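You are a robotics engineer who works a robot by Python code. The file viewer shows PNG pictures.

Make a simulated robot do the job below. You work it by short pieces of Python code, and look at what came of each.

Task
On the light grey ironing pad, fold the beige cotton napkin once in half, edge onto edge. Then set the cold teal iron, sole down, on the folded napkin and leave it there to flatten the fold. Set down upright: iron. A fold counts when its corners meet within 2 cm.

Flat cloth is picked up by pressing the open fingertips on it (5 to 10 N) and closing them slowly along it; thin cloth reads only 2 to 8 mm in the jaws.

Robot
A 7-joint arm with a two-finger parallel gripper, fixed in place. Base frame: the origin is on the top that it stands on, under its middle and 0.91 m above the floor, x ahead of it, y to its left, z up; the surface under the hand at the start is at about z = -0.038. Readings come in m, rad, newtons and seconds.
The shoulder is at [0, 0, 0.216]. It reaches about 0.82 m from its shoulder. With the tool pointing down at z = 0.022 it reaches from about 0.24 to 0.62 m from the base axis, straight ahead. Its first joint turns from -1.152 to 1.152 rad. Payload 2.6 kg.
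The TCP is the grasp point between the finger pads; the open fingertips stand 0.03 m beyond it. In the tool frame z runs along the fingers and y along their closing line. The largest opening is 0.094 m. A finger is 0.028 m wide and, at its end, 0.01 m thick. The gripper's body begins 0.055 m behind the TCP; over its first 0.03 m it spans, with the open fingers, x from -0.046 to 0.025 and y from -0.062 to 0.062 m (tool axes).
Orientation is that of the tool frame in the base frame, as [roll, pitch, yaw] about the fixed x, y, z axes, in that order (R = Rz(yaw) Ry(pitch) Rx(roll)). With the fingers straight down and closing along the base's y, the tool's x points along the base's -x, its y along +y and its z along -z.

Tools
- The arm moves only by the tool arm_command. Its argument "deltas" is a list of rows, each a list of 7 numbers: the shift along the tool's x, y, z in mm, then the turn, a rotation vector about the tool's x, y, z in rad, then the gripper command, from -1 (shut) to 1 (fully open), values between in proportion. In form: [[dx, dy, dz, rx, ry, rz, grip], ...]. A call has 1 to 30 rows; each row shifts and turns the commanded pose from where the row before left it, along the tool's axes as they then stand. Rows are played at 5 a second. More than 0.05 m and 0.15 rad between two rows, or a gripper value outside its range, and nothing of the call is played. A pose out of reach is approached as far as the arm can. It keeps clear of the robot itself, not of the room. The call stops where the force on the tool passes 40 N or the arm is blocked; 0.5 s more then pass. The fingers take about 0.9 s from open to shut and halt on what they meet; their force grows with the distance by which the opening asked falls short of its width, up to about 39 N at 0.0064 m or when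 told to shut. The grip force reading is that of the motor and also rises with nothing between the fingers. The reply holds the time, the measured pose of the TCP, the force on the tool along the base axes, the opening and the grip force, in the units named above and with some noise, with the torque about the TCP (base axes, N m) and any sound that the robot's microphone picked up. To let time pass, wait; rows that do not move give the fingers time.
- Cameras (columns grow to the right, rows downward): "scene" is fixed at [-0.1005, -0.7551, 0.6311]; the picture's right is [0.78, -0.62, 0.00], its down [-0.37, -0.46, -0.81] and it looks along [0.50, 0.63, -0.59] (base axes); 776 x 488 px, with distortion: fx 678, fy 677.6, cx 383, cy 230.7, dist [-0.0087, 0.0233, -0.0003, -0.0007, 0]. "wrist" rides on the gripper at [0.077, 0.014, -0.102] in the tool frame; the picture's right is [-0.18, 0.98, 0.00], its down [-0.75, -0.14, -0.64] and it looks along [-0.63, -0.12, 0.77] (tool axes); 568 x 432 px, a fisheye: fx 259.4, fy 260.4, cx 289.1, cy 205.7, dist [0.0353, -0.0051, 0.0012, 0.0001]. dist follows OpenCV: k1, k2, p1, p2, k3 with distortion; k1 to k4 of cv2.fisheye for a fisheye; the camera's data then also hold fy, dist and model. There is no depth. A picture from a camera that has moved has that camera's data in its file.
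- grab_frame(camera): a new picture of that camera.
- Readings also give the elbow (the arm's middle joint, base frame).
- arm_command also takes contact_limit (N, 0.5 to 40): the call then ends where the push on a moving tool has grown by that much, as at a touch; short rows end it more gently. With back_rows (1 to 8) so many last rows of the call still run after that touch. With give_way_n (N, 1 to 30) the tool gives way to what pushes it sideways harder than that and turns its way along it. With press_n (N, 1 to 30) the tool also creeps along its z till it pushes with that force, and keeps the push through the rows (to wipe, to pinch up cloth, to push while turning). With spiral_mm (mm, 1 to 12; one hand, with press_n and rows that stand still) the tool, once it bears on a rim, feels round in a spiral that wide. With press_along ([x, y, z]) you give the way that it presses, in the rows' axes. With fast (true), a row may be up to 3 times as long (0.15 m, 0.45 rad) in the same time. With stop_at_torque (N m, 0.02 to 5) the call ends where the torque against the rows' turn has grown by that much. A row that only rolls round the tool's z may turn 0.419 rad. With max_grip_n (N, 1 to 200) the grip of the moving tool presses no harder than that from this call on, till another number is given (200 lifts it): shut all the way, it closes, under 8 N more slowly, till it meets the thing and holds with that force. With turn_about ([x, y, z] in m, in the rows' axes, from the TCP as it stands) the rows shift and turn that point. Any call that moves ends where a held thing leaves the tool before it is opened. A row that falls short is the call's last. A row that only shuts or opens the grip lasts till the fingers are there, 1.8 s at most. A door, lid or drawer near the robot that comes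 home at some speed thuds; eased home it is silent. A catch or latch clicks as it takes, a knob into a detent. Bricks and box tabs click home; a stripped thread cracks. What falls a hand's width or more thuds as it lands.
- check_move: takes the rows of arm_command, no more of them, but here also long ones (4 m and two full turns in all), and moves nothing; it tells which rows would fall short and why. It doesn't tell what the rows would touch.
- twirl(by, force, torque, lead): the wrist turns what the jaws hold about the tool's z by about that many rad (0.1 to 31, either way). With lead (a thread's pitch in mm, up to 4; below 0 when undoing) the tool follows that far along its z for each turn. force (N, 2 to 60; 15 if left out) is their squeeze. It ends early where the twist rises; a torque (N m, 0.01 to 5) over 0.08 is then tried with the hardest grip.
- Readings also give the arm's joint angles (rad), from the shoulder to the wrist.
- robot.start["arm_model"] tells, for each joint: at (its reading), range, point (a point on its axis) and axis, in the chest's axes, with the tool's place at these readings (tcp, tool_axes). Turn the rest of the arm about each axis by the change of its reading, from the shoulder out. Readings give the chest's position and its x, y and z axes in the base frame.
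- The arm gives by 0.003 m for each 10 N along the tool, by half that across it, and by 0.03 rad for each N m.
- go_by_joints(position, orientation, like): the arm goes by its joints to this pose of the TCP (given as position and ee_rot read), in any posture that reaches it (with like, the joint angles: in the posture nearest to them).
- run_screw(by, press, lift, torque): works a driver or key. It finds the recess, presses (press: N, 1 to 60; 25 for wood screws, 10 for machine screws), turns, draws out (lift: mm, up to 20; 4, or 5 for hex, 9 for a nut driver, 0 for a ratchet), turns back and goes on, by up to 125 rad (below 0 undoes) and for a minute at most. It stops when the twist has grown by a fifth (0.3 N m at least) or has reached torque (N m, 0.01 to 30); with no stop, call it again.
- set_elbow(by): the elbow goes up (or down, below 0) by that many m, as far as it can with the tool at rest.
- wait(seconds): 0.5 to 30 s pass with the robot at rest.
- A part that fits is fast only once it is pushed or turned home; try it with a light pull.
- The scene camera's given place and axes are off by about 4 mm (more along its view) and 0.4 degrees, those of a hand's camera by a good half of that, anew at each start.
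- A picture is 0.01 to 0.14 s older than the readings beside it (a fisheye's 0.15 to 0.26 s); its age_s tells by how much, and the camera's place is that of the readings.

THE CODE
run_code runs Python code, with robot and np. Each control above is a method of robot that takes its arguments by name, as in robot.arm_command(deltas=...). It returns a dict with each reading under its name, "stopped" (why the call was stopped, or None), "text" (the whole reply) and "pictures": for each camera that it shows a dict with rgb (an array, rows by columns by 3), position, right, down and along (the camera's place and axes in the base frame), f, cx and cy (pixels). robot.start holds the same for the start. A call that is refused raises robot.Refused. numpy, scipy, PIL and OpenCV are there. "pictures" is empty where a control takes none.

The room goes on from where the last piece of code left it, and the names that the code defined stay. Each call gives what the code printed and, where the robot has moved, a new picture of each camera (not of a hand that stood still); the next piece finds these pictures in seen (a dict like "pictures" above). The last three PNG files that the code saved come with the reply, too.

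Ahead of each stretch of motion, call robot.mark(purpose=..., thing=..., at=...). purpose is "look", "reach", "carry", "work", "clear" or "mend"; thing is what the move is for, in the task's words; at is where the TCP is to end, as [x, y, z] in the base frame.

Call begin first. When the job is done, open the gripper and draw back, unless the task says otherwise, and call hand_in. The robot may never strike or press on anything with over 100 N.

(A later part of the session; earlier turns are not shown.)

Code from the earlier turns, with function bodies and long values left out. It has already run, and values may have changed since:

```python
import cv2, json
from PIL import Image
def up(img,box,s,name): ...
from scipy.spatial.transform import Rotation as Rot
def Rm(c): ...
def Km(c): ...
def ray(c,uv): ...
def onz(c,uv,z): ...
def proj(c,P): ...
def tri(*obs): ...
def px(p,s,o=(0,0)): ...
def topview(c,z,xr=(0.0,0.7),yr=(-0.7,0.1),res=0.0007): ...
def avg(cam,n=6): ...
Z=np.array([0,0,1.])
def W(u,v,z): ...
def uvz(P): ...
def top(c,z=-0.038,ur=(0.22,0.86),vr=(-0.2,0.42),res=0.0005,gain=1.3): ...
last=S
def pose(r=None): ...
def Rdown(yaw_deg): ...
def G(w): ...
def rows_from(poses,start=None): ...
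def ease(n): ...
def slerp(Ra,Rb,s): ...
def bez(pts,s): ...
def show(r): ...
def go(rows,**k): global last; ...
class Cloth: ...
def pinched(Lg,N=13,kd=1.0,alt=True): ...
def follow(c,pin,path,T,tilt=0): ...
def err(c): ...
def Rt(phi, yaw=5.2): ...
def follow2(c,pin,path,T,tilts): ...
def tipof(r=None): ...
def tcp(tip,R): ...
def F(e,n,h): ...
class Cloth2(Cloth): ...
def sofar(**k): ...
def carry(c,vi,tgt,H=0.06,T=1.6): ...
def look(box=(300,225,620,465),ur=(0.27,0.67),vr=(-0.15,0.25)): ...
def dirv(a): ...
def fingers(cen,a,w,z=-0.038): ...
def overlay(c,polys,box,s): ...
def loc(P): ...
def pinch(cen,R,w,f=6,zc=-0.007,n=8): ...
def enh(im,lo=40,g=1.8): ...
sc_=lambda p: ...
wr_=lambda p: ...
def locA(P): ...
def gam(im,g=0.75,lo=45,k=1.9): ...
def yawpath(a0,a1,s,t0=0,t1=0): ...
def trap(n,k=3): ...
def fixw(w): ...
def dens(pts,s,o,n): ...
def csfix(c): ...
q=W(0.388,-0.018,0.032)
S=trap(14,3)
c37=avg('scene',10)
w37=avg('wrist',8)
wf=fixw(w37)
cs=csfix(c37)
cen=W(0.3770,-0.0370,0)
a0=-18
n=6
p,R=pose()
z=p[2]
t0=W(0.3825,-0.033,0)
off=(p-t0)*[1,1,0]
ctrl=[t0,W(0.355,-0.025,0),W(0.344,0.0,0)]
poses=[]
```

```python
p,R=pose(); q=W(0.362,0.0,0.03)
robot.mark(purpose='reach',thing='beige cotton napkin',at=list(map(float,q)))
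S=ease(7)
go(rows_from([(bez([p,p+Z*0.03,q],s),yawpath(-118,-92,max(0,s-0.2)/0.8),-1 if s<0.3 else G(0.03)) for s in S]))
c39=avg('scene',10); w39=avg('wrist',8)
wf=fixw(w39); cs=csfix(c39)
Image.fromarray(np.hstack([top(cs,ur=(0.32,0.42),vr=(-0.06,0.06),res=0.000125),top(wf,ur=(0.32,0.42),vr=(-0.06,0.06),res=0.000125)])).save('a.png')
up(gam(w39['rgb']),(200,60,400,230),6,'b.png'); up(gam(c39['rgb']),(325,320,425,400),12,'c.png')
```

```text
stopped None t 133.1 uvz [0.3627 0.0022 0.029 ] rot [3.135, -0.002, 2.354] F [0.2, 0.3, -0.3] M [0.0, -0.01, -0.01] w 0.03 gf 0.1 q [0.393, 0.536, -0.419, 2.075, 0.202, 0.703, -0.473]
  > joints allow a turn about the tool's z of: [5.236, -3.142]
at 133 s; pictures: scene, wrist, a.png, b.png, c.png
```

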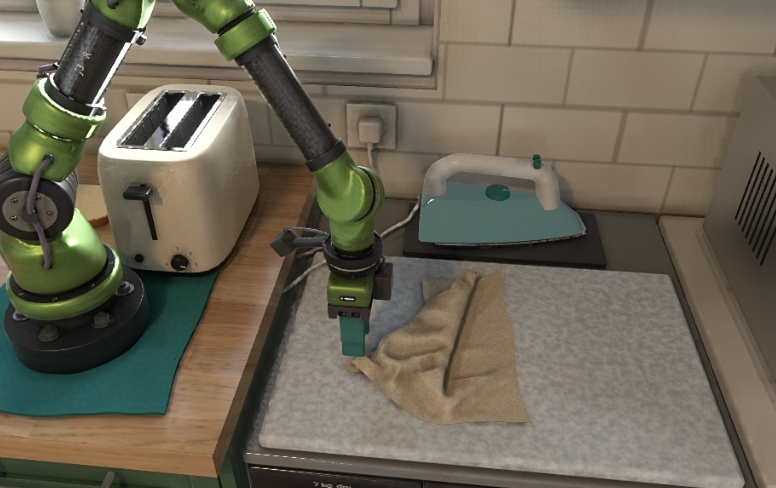

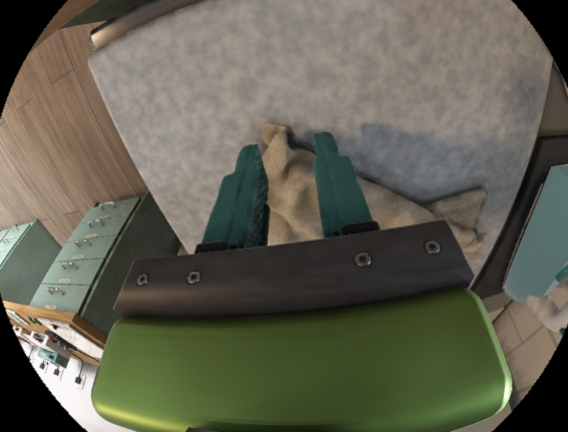

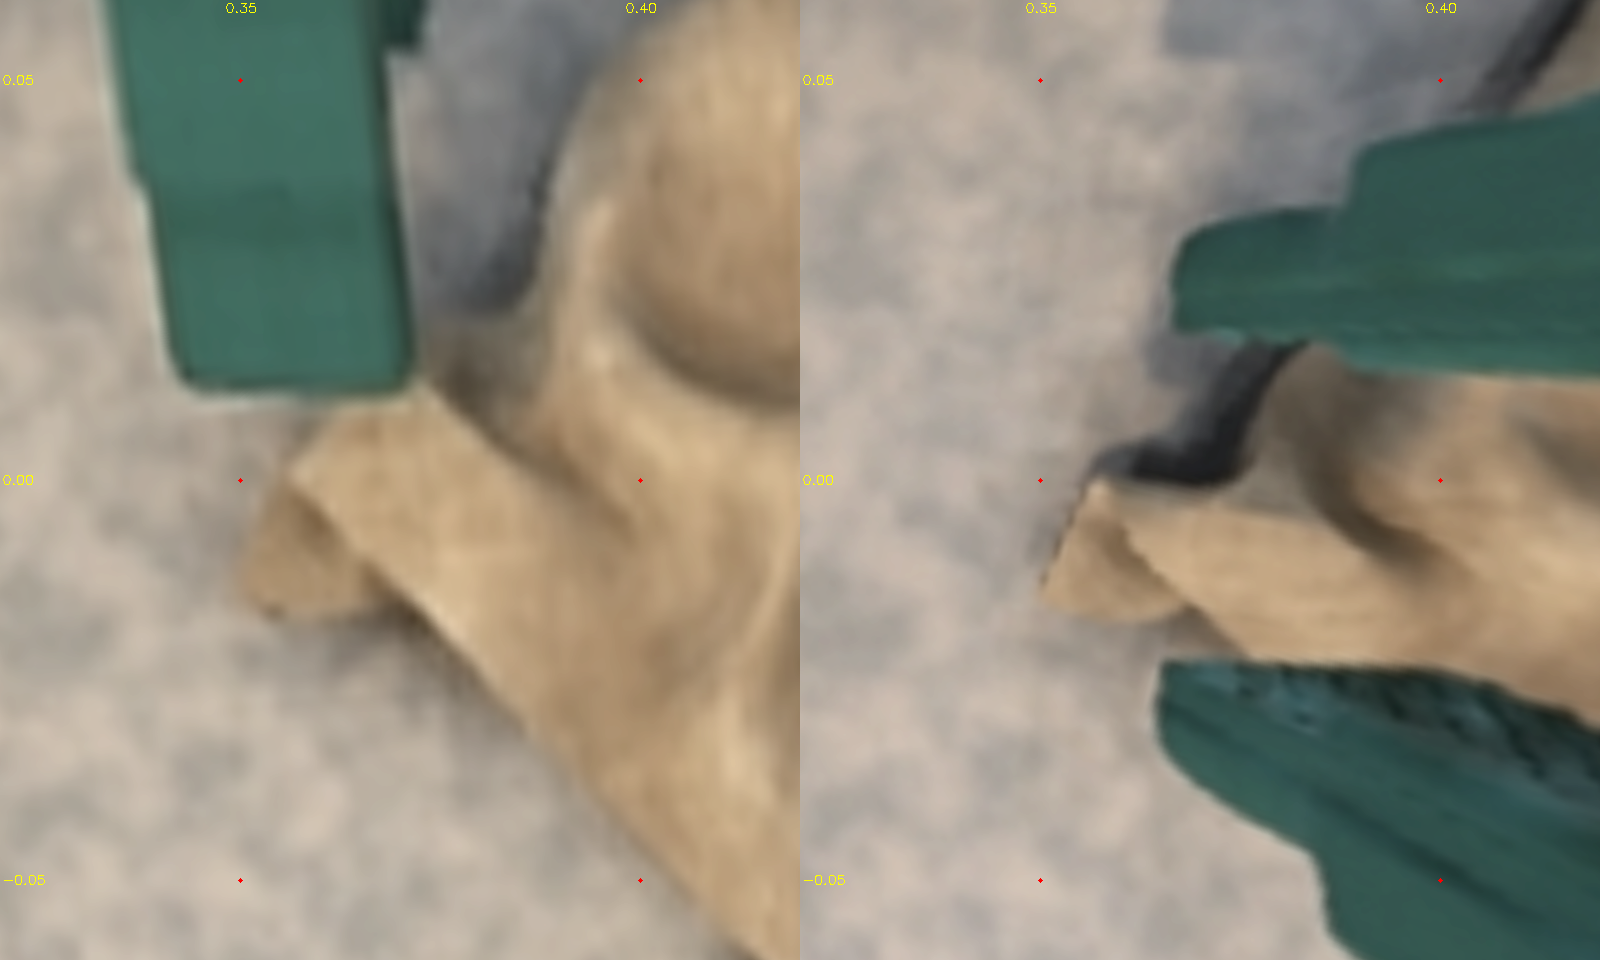

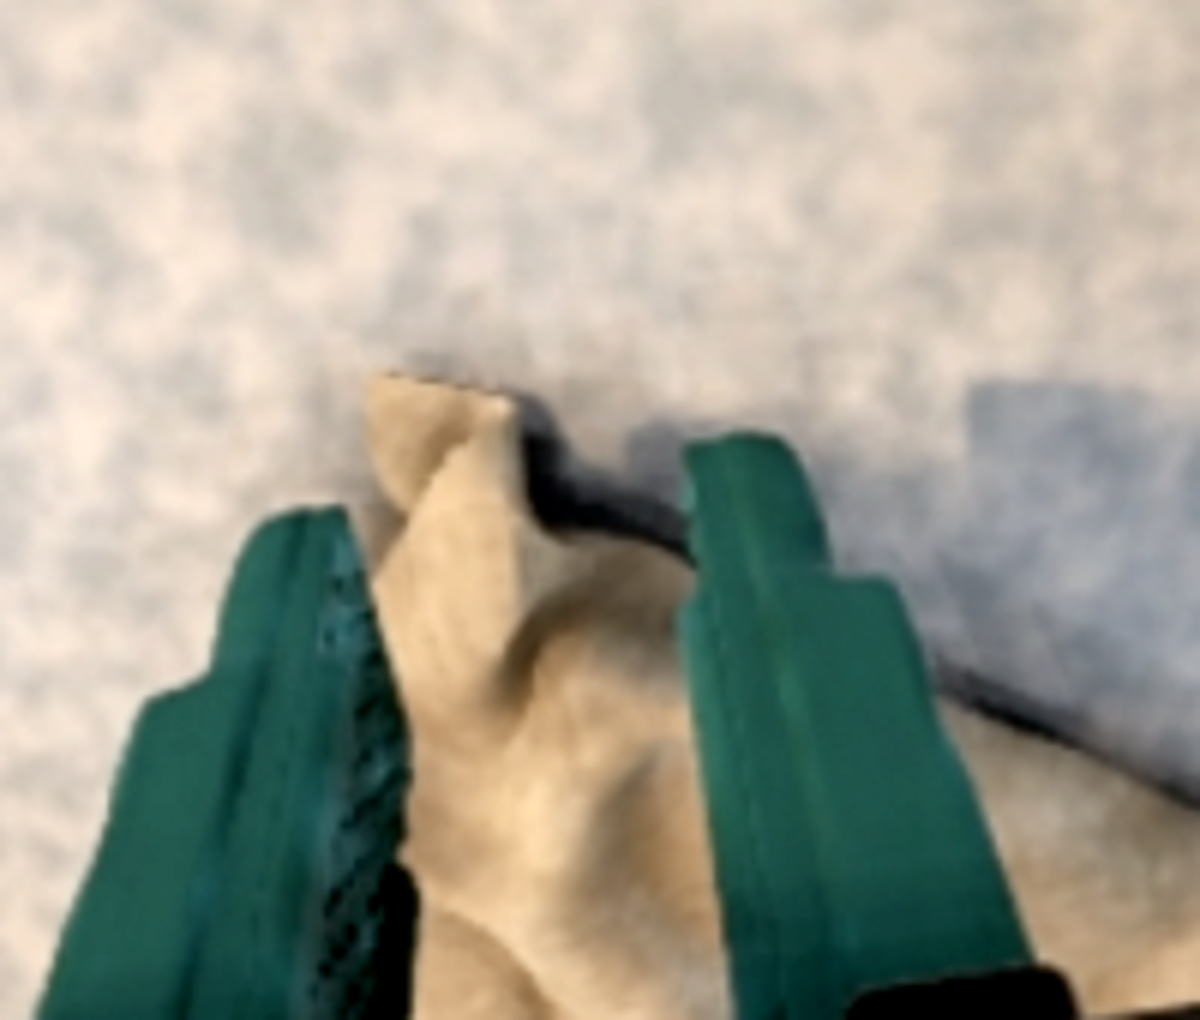

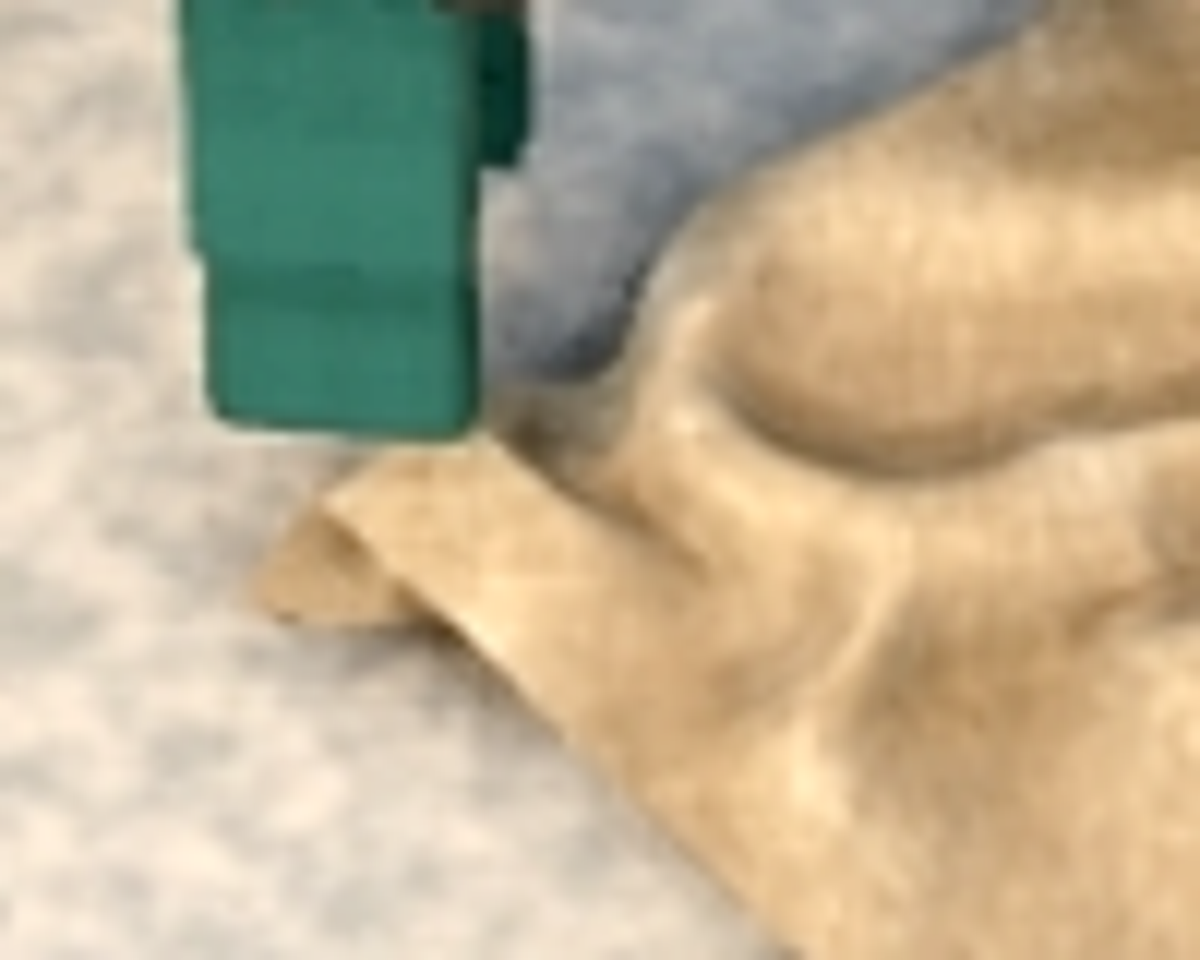

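```python
Fm=W(0.445,-0.09,0); dh=(W(0.525,0.197,0)-Fm); dh/=np.linalg.norm(dh); nh=np.cross(dh,Z)
print(uvz(nh))
def Hp(s):
    th=np.pi*s
    al=np.interp(s,[0,.5,1],[0.058,0.062,0.053]); r=np.interp(s,[0,.25,.5,.75,1],[0.093,0.099,0.101,0.104,0.111])
    return Fm+dh*al+r*(-np.cos(th)*nh+np.sin(th)*Z)
def Dpose(s):
    a=-90+137*s
    H=Hp(s); return H-dirv(a+90)*0.014+Z*(-0.006), Rt(0,a), -1
cen=W(0.357,-0.009,0); R=Rt(0,-90)
print(uvz(Dpose(0)[0]),uvz(Dpose(.5)[0]),uvz(Dpose(1)[0]))
r=robot.check_move(deltas=rows_from([(cen+Z*-0.005,R,-1)]+[Dpose(s) for s in np.linspace(0.05,0.97,20)]))
print(r['text'][:600])
Image.fromarray(overlay(wf,fingers(cen,-90,0.02,z=-0.037),(220,90,340,190),10)).save('a.png')
```

```text
[ 0.9633 -0.2685  0.    ]
[ 0.357  -0.0092 -0.006 ] [ 0.4565 -0.0433  0.095 ] [ 0.5764 -0.0783 -0.006 ]
every row is in reach
at 133 s; pictures: scene, wrist, a.png
```

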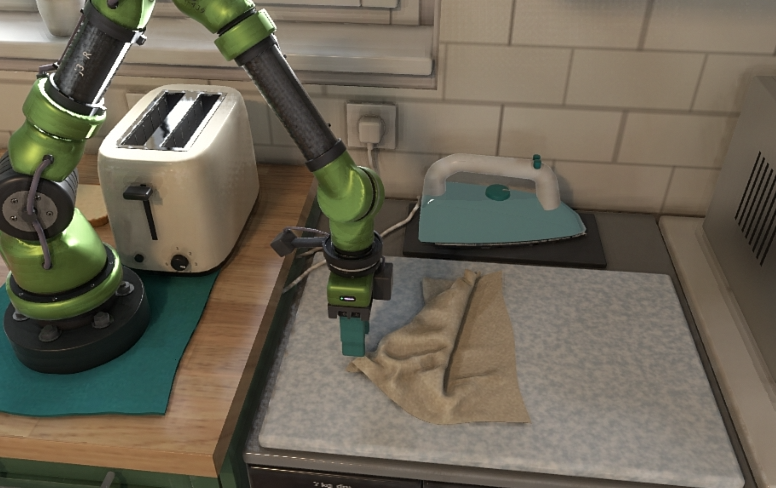

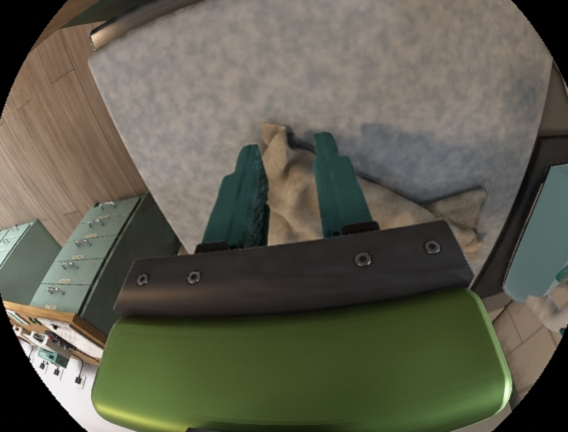

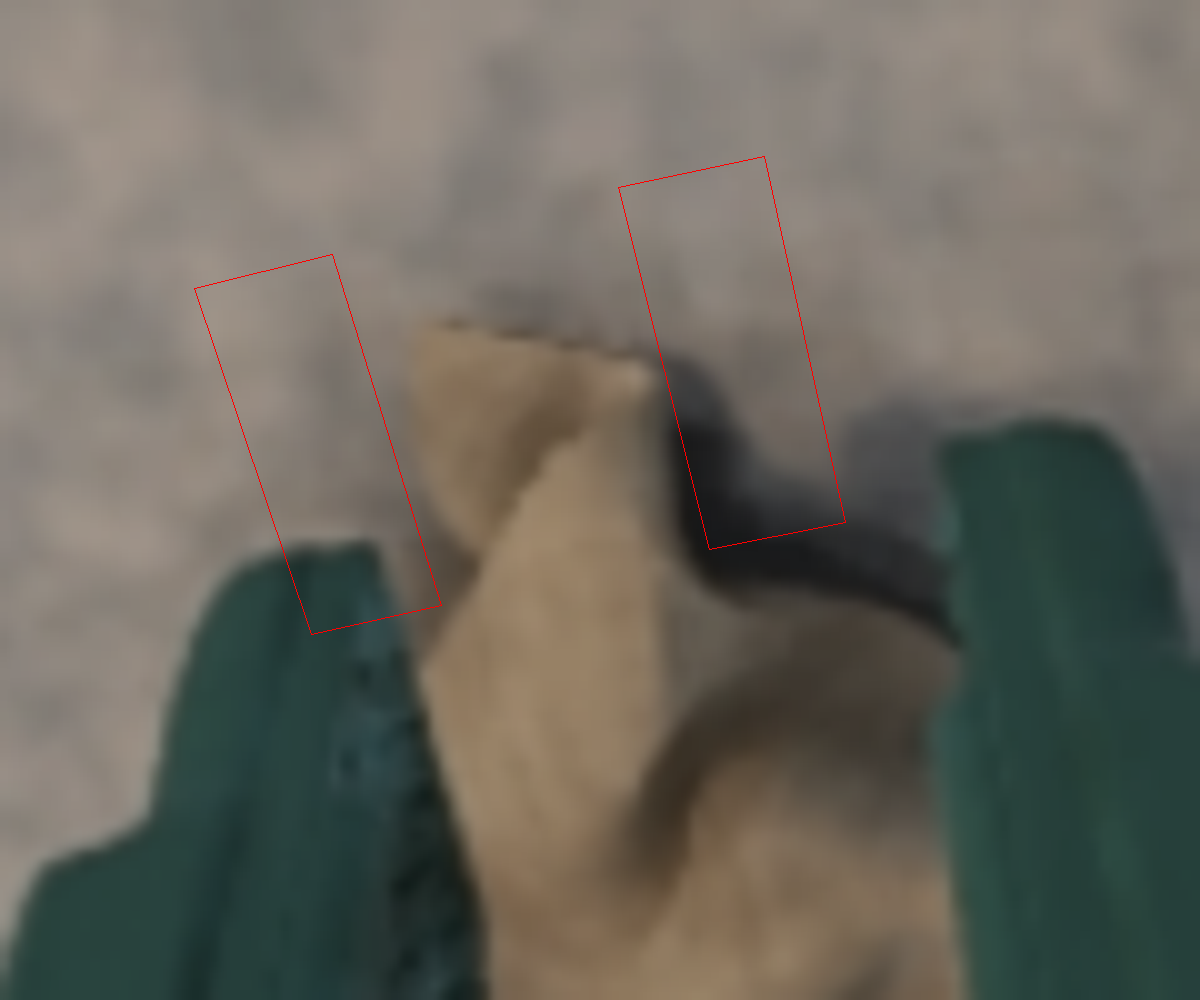

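```python
cen=W(0.3585,-0.0095,0); R=Rt(0,-90); w=0.024; g=G(w)
p,_=pose()
robot.mark(purpose='reach',thing='beige cotton napkin',at=list(map(float,cen+Z*-0.007)))
ctrl=[p,cen+Z*0.022,cen+Z*0.006]
go(rows_from([(bez(ctrl,s),R,g) for s in np.arange(1,5)/4]+[(cen+Z*0.001,R,g),(cen+Z*-0.003,R,g)]))
robot.mark(purpose='work',thing='beige cotton napkin',at=list(map(float,cen+Z*-0.007)))
go([[0,0,0,0,0,0,g]]*6+[[0,0,0,0,0,0,G(x)] for x in np.linspace(w,0,8)[1:]]+[[0,0,0,0,0,0,-1]]*2,press_n=6)
print(last['opening'] if 'opening' in last else last.keys())
c40=avg('scene',4); w40=avg('wrist',4)
up(gam(w40['rgb']),(200,90,400,230),6,'b.png'); up(gam(c40['rgb']),(325,320,425,400),12,'c.png')
```

```text
stopped None t 134.7 uvz [ 0.358  -0.0098 -0.0025] rot [-3.14, -0.002, 2.391] F [0.6, -0.4, 0.6] M [0.0, 0.0, -0.03] w 0.0239 gf 0.0 q [0.471, 0.609, -0.358, 2.094, 0.272, 0.59, -0.546]
  > joints allow a turn about the tool's z of: [5.061, -3.142]
stopped None t 138.2 uvz [ 0.3577 -0.0096 -0.0062] rot [3.14, 0.002, 2.389] F [0.2, 0.6, 6.1] M [-0.05, -0.05, 0.02] w 0.0022 gf 26.9 q [0.482, 0.618, -0.349, 2.093, 0.284, 0.578, -0.55]
  > mean force: [0.0, 0.68, 5.27]
  > joints allow a turn about the tool's z of: [5.061, -3.142]
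dict_keys(['stopped', 'text', 't', 'position', 'ee_rot', 'wrist_force', 'mean force', 'moment', 'gripper_width', 'gripper_force', 'joint angles', 'elbow', "joints allow a turn about the tool's z of", 'chest position', 'chest axes', 'pictures'])
at 138 s; pictures: scene, wrist, b.png, c.png
```

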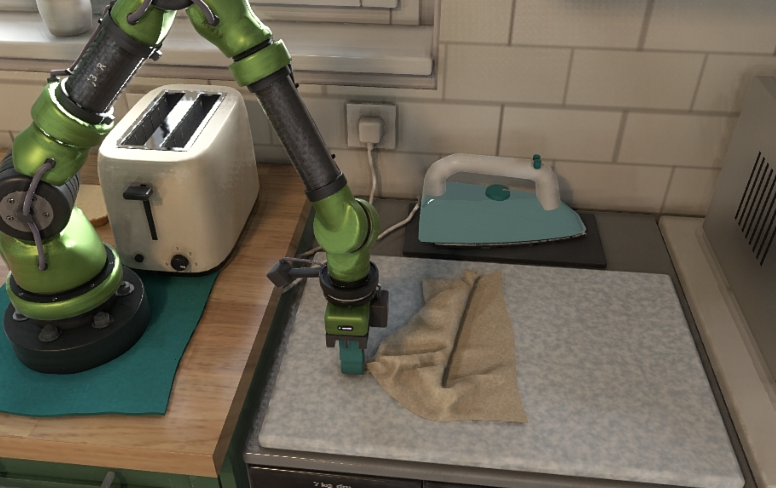

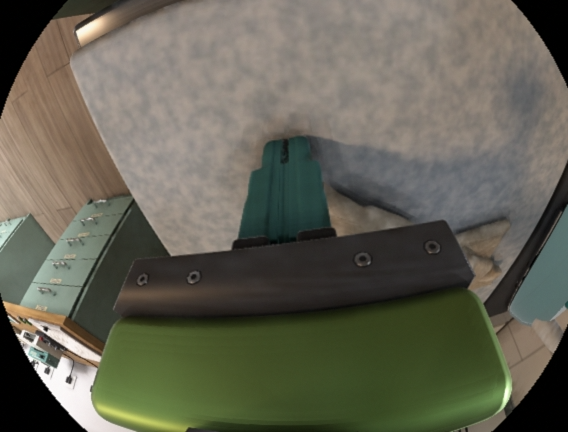

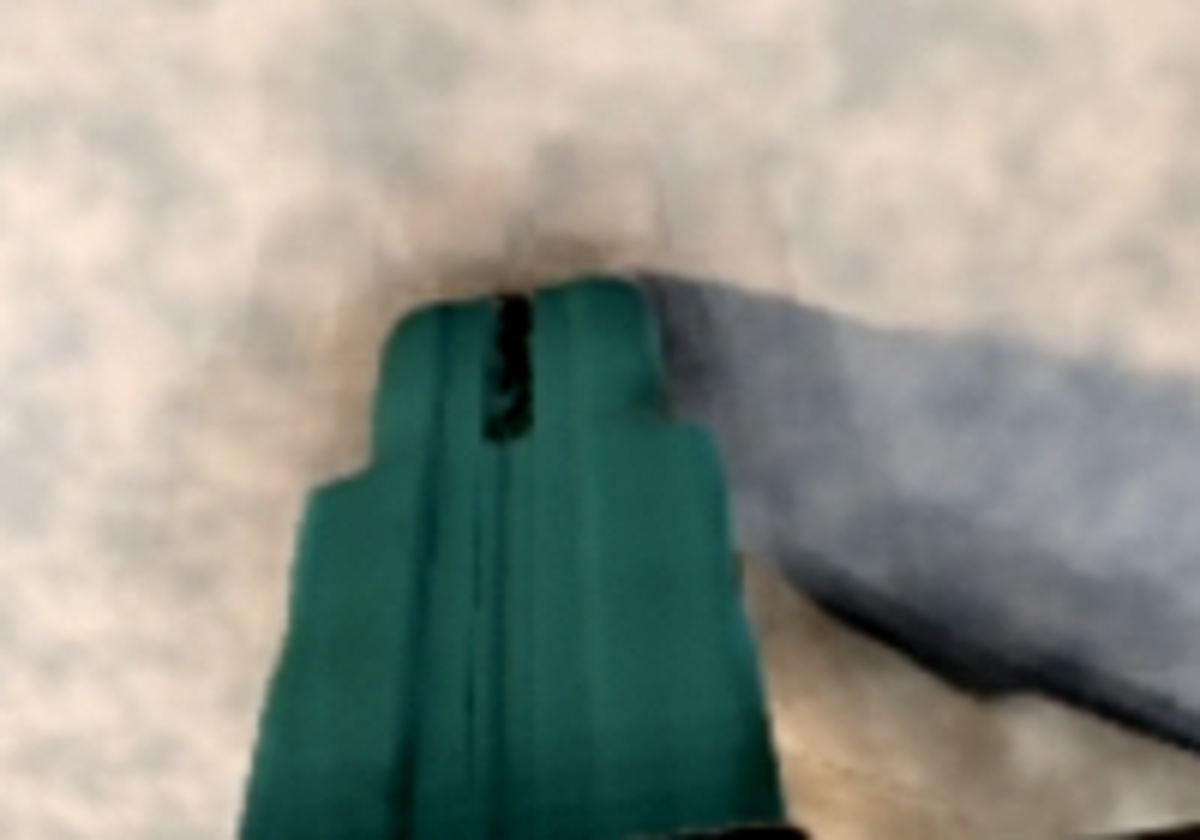

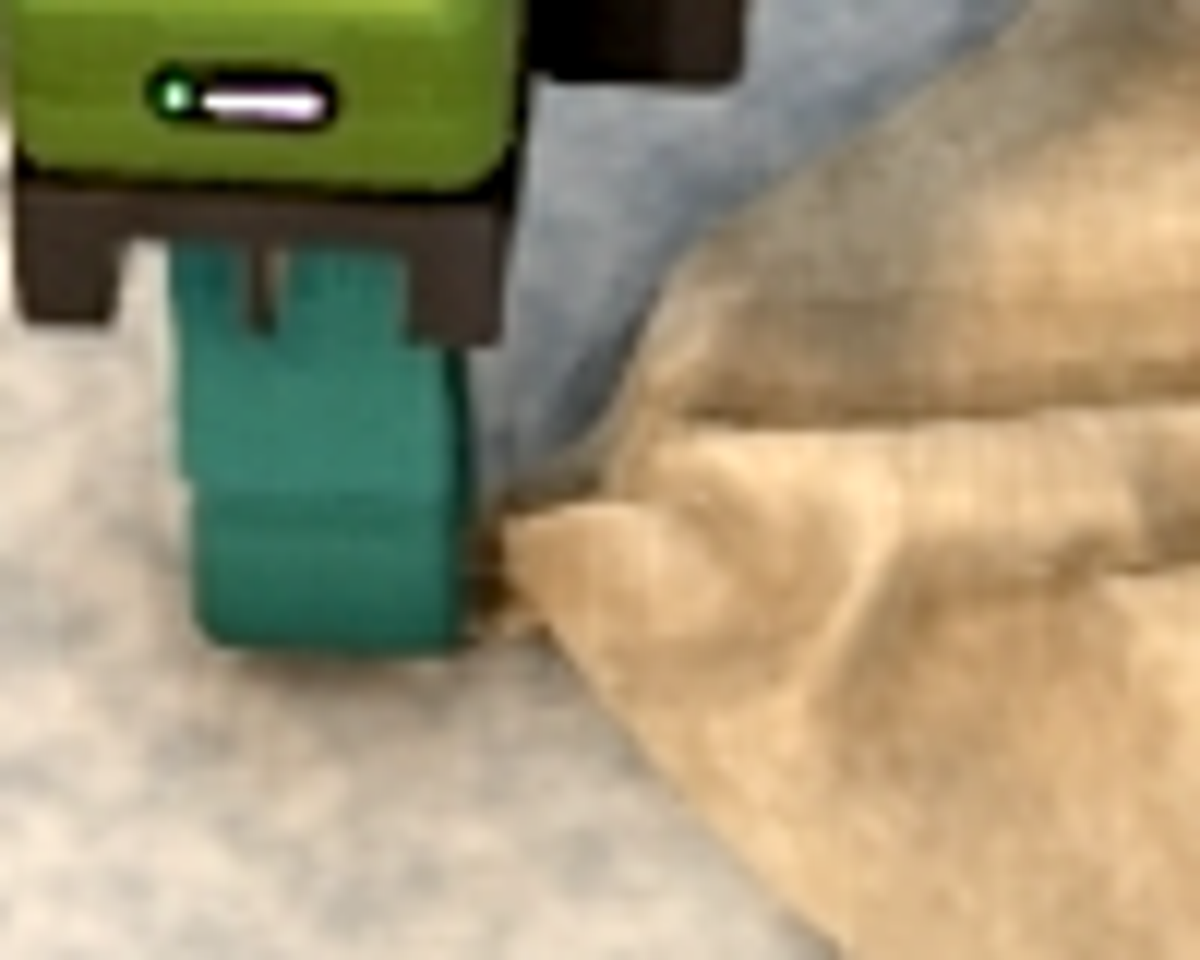

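```python
def Hp(s):
    th=np.pi*s
    al=np.interp(s,[0,.3,.5,.75,1],[0.058,0.066,0.066,0.06,0.053]); r=np.interp(s,[0,.25,.5,.75,1],[0.093,0.095,0.099,0.104,0.111])
    return Fm+dh*al+r*(-np.cos(th)*nh+np.sin(th)*Z)
def yawD(s): return -90-220*np.interp(s,[0,0.1,0.5,0.85,1],[0,0.04,0.62,0.97,1])
def Dpose(s):
    a=yawD(s); return Hp(s)-dirv(a+90)*0.014+Z*(-0.006), Rt(0,a), -1
for s in (0,.25,.5,.75,1): print(s,yawD(s),uvz(Dpose(s)[0]))
r=robot.check_move(deltas=rows_from([Dpose(s) for s in np.linspace(0.04,0.97,28)]))
print(r['text'][:600])
```

```text
0 -90.0 [ 0.357  -0.0092 -0.006 ]
0.25 -146.64999999999998 [0.39   0.002  0.0612]
0.5 -226.4 [ 0.4729 -0.0168  0.093 ]
0.75 -281.4 [ 0.5457 -0.0547  0.0675]
1 -310.0 [ 0.5769 -0.0777 -0.006 ]
every row is in reach
at 138 s; pictures: scene, wrist
```

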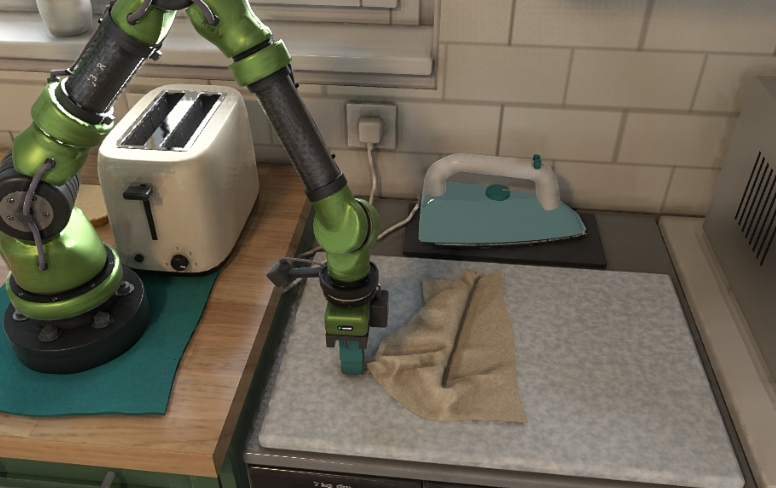

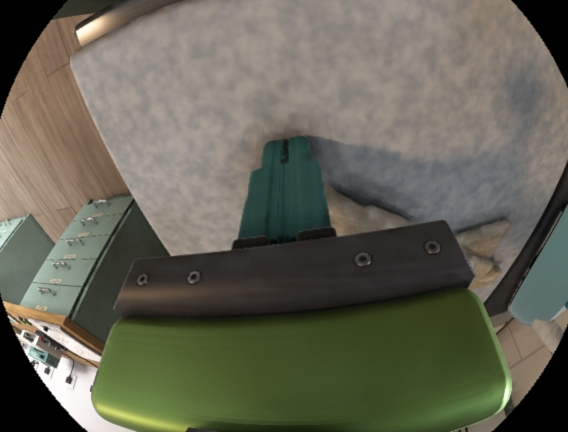

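```python
robot.mark(purpose='work',thing='beige cotton napkin',at=list(map(float,Dpose(0.5)[0])))
go(rows_from([Dpose(s) for s in np.linspace(0,0.5,21)[1:]]))
c41,w41=look(box=(330,220,570,445))
```

```text
stopped None t 142.6 uvz [ 0.4728 -0.0176  0.0895] rot [3.138, 0.007, 0.012] F [-0.2, 0.0, -0.4] M [0.02, -0.02, 0.02] w 0.0021 gf 26.2 q [0.12, 0.913, -1.045, 1.564, 0.442, 1.377, 1.398]
  > joints allow a turn about the tool's z of: [2.618, -5.236]
at 143 s; pictures: scene, wrist, a.png, b.png, c.png
```

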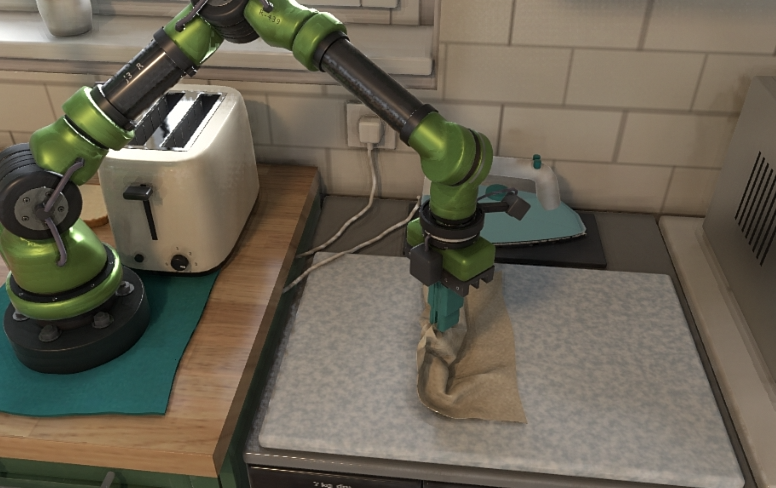

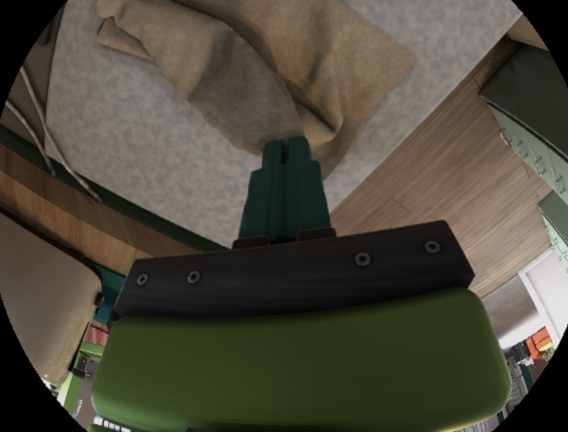

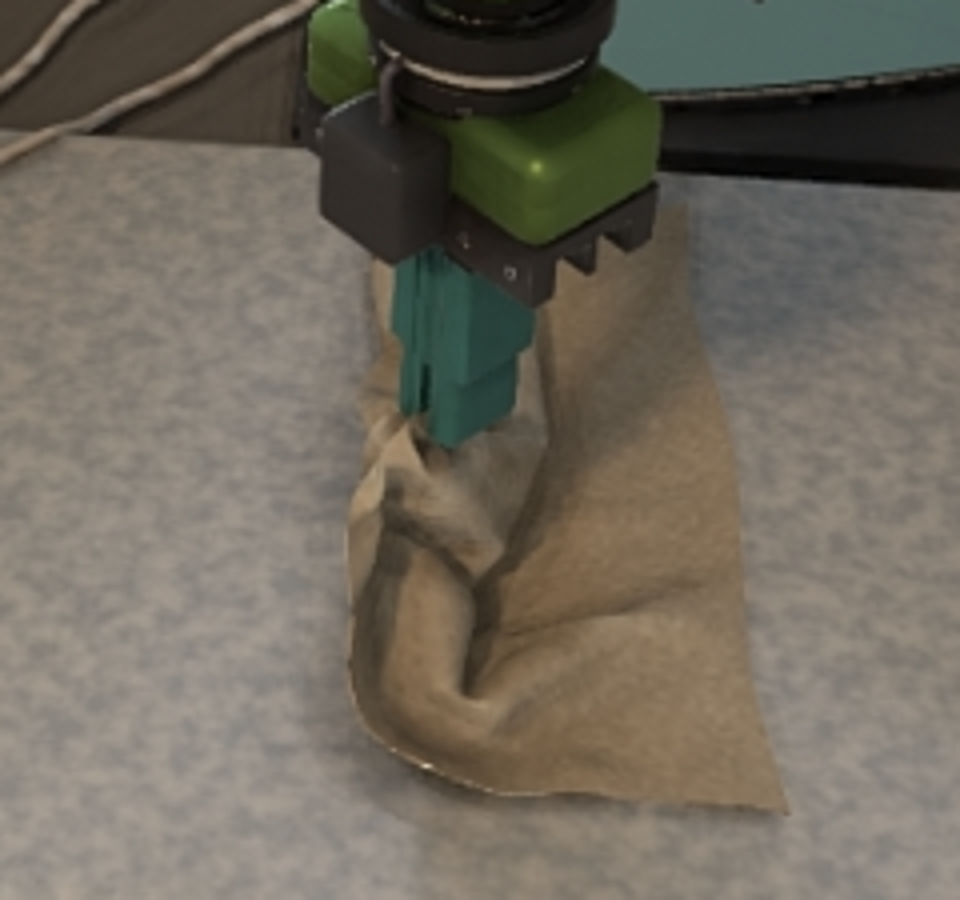

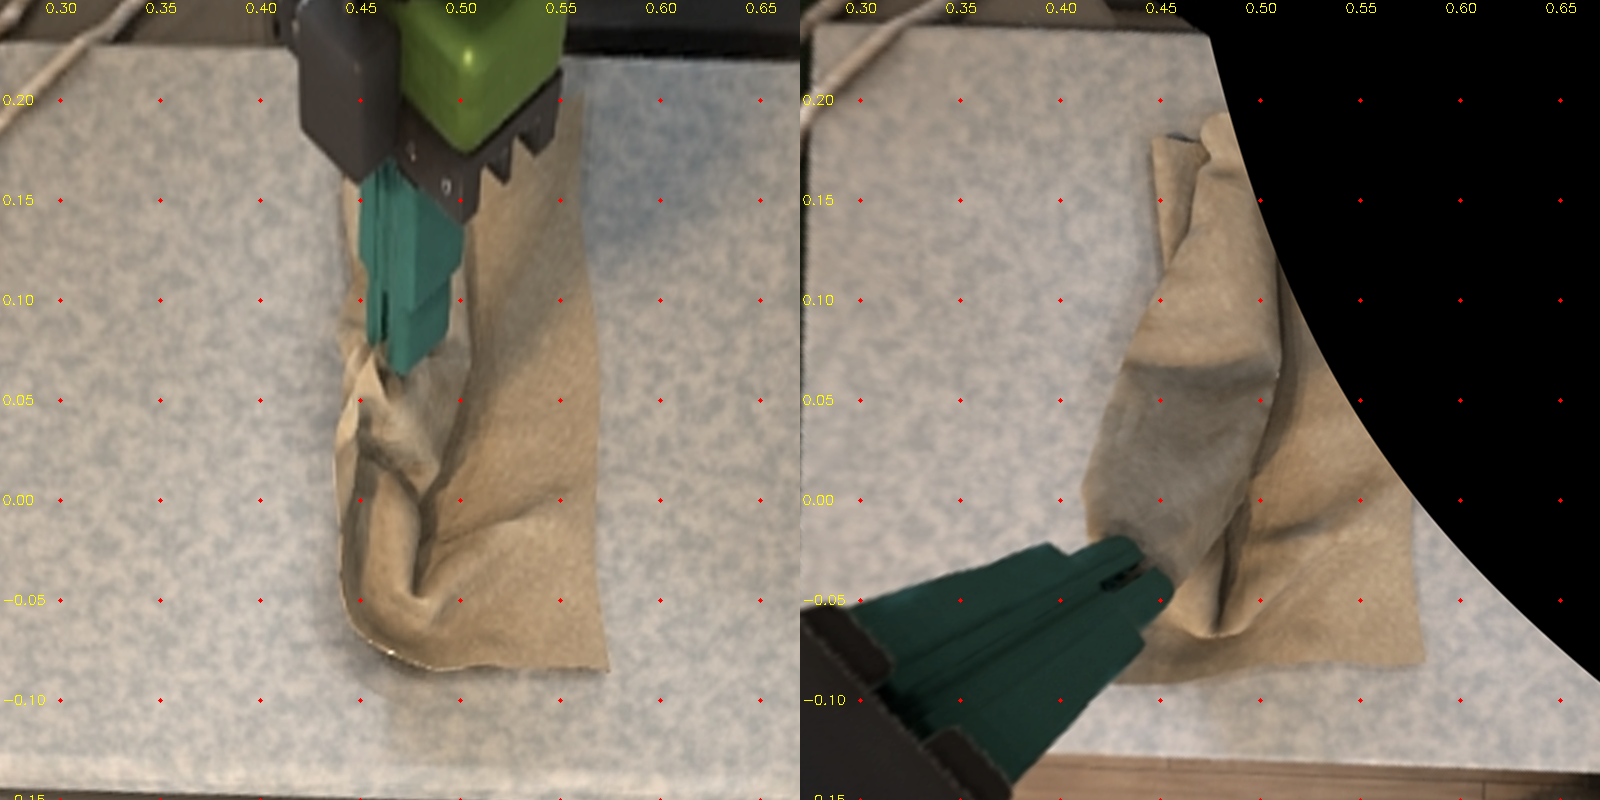

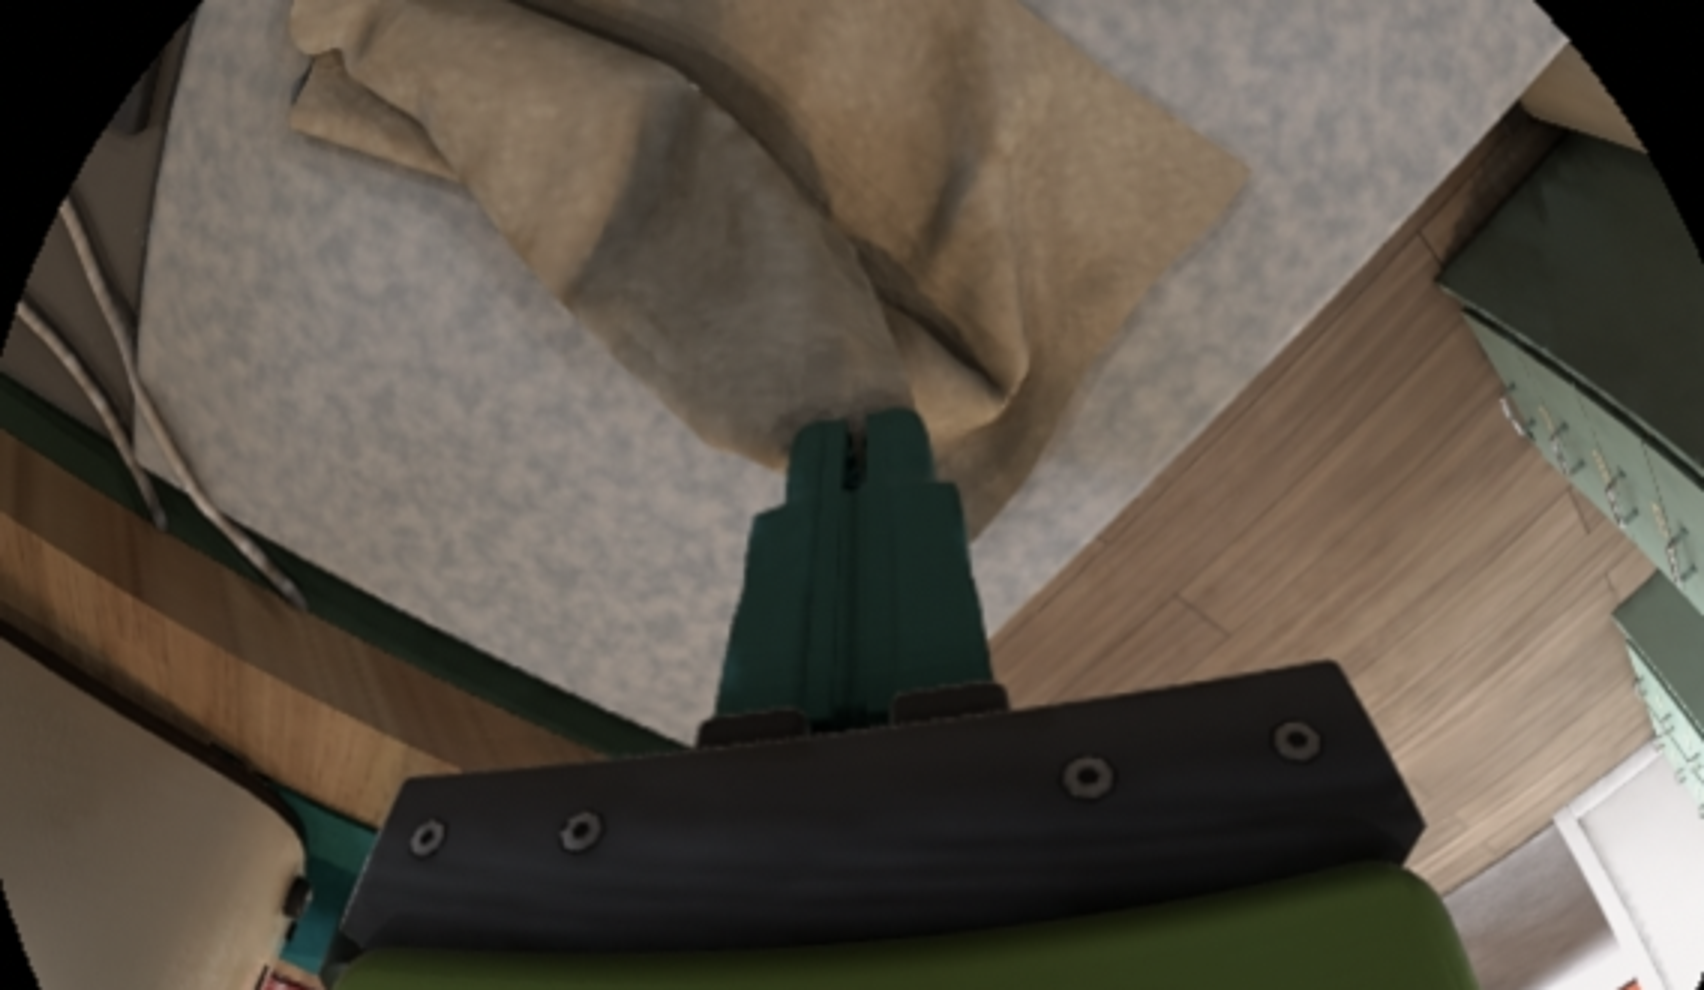

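```python
import time, os, importlib.util
print(os.cpu_count(), np.__version__)
print([m for m in ('numba','cffi','torch','jax') if importlib.util.find_spec(m)])
up(gam(c41['rgb']),(400,300,500,425),9,'a.png')
```

```text
2 2.3.5
[]
at 143 s; pictures: a.png
```

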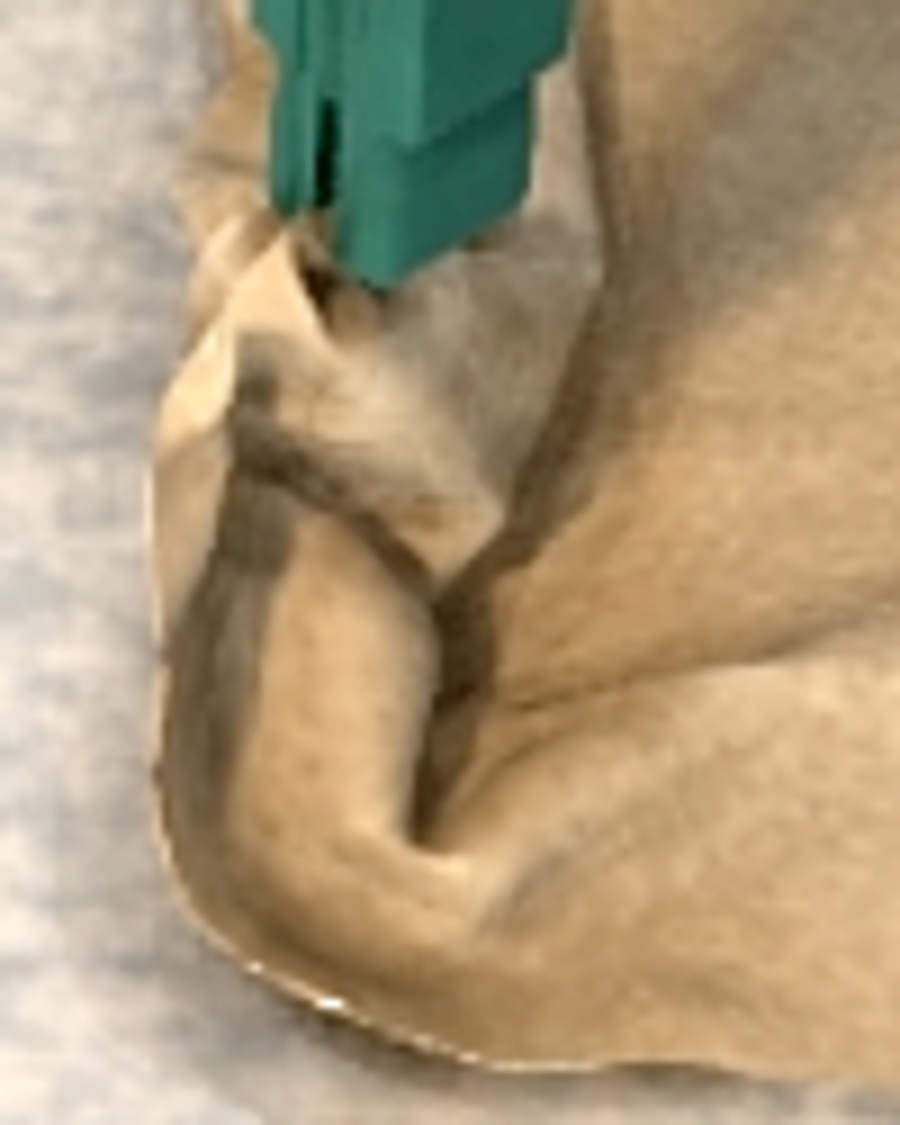

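```python
t=time.time(); s=Cloth2(N=19,Lg=0.015); print(s.x[:3],s.x[-1],s.h,s.k if np.isscalar(s.k) else s.k[:3])
s.run(np.array([],int),None,0.5); print(time.time()-t)
```

```text
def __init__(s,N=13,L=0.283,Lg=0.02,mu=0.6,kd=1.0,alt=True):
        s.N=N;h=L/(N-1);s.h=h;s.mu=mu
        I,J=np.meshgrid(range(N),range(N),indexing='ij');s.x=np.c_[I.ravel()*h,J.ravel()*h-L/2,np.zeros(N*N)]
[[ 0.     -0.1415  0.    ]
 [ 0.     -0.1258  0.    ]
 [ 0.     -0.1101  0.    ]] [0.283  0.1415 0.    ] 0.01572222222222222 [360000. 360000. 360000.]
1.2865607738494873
at 143 s; pictures: none, as the robot has not moved
```

```python
import copy
def mk(N=19,Lg=0.015,tuck=0.035,**k):
    s=Cloth2(N=N,Lg=Lg,**k); X=s.X0.copy()
    tw=tuck*np.interp(X[:,1],[-.1415,-.09,.09,.1415],[1,1,1,1])
    und=X[:,0]<tw
    s.x[:,0]=np.where(und,2*tw-X[:,0],X[:,0]); s.x[:,2]=np.where(und,0,np.interp(X[:,0],[tuck,2*tuck+.01,2*tuck+.04],[0.004,0.004,0]))
    s.run(np.array([],int),None,0.3); return s
def carry(s,i,pts,T):
    pts=np.array([s.x[i].copy()]+list(pts)); d=np.r_[0,np.cumsum(np.linalg.norm(np.diff(pts,axis=0),axis=1))]; d/=d[-1]
    s.run(np.array([i]),lambda u: np.array([np.interp(u,d,pts[:,k]) for k in range(3)])[None],T)
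def arc(p0,p1,h,n=12,side=np.zeros(3)):
    return [p0+(p1-p0)*(0.5-0.5*np.cos(np.pi*u))+(np.array([0,0,h])+side)*np.sin(np.pi*u) for u in np.linspace(0,1,n)[1:]]
t=time.time(); ims=[]
s=mk(); N=s.N; iD,iA,iC,iB=0,N-1,N*(N-1),N*N-1
carry(s,iA,[np.array([0.05,0.16,0.001]),np.array([0.005,0.1415,0.001])],0.8); ims.append(s.draw(300))
carry(s,iA,arc(s.x[iA].copy(),s.x[iB]+[0,0,0.008],0.12),2.0); s.run(np.array([],int),None,0.3); ims.append(s.draw(300))
print(s.x[[iA,iB,iC,iD]].round(3),time.time()-t)
sZ=copy.deepcopy(s)
Image.fromarray(np.vstack(ims)).save('a.png')
```

```text
[[ 0.265  0.134  0.005]
 [ 0.292  0.141  0.   ]
 [ 0.278 -0.142  0.   ]
 [ 0.059 -0.026  0.   ]] 7.286778926849365
at 143 s; pictures: a.png
```

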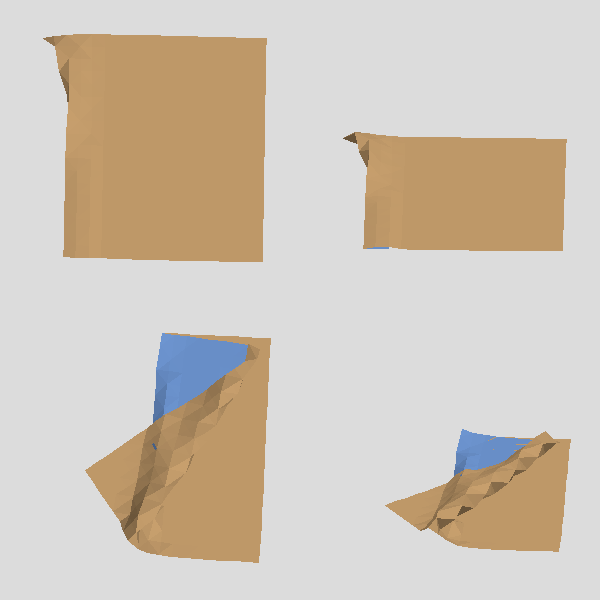

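```python
def facedown(s):
    n=np.cross(s.x[s.T[:,1]]-s.x[s.T[:,0]],s.x[s.T[:,2]]-s.x[s.T[:,0]]); L=s.X0[s.T].mean(1)[:,0]<0.14
    return (n[L,2]<0).mean()
def sect(s,im,sz):
    N=s.N; pan=np.full((im.shape[0],sz,3),235,np.uint8)
    for k,j in enumerate((int(N*.75),N//2,int(N*.25))):
        P=s.x[j::N]; Q=np.c_[(P[:,0]+0.02)*sz/0.34,(k+1)*sz/3.3-P[:,2]*sz/0.34*2].astype(np.int32)
        cv2.polylines(pan,[Q],False,(0,0,0),1); cv2.circle(pan,tuple(map(int,Q[0])),3,(255,0,0),-1)
    return np.hstack([im,pan])
def shot(s,sz=260): return sect(s,s.draw(sz),sz)
NP=np.array([],int)
t=time.time(); ims=[]
s=mk(Lg=0.009,tuck=0.04)
carry(s,iA,[np.array([0.05,0.16,0.001]),np.array([0.005,0.1415,0.001])],0.8); ims.append(shot(s))
carry(s,iA,arc(s.x[iA].copy(),s.x[iB]+[0,0,0.008],0.11),2.0); s.run(NP,None,0.3); ims.append(shot(s))
print(s.x[[iA,iB,iC,iD]].round(3),time.time()-t)
carry(s,iD,[np.array([0.06,-0.05,0.001]),np.array([0.035,-0.03,0.001])],0.8); ims.append(shot(s))
sZ=copy.deepcopy(s)
P=arc(s.x[iD].copy(),s.x[iC]+[0,0,0.008],0.11,n=13,side=np.array([0,0.01,0]))
carry(s,iD,P[:6],1.2); ims.append(shot(s)); sH=copy.deepcopy(s)
carry(s,iD,P[6:],1.2); s.run(NP,None,0.3); ims.append(shot(s)); print(facedown(s),s.x[[iA,iB,iC,iD]].round(3),time.time()-t)
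Image.fromarray(np.vstack(ims)).save('a.png')
```

```text
[[ 0.263  0.12   0.009]
 [ 0.263  0.142  0.   ]
 [ 0.263 -0.142  0.   ]
 [ 0.203 -0.087  0.003]] 7.896160840988159
0.5061728395061729 [[ 0.255  0.061  0.   ]
 [ 0.262  0.118  0.   ]
 [ 0.185 -0.159  0.   ]
 [ 0.2   -0.128  0.005]] 17.80277156829834
at 143 s; pictures: a.png
```

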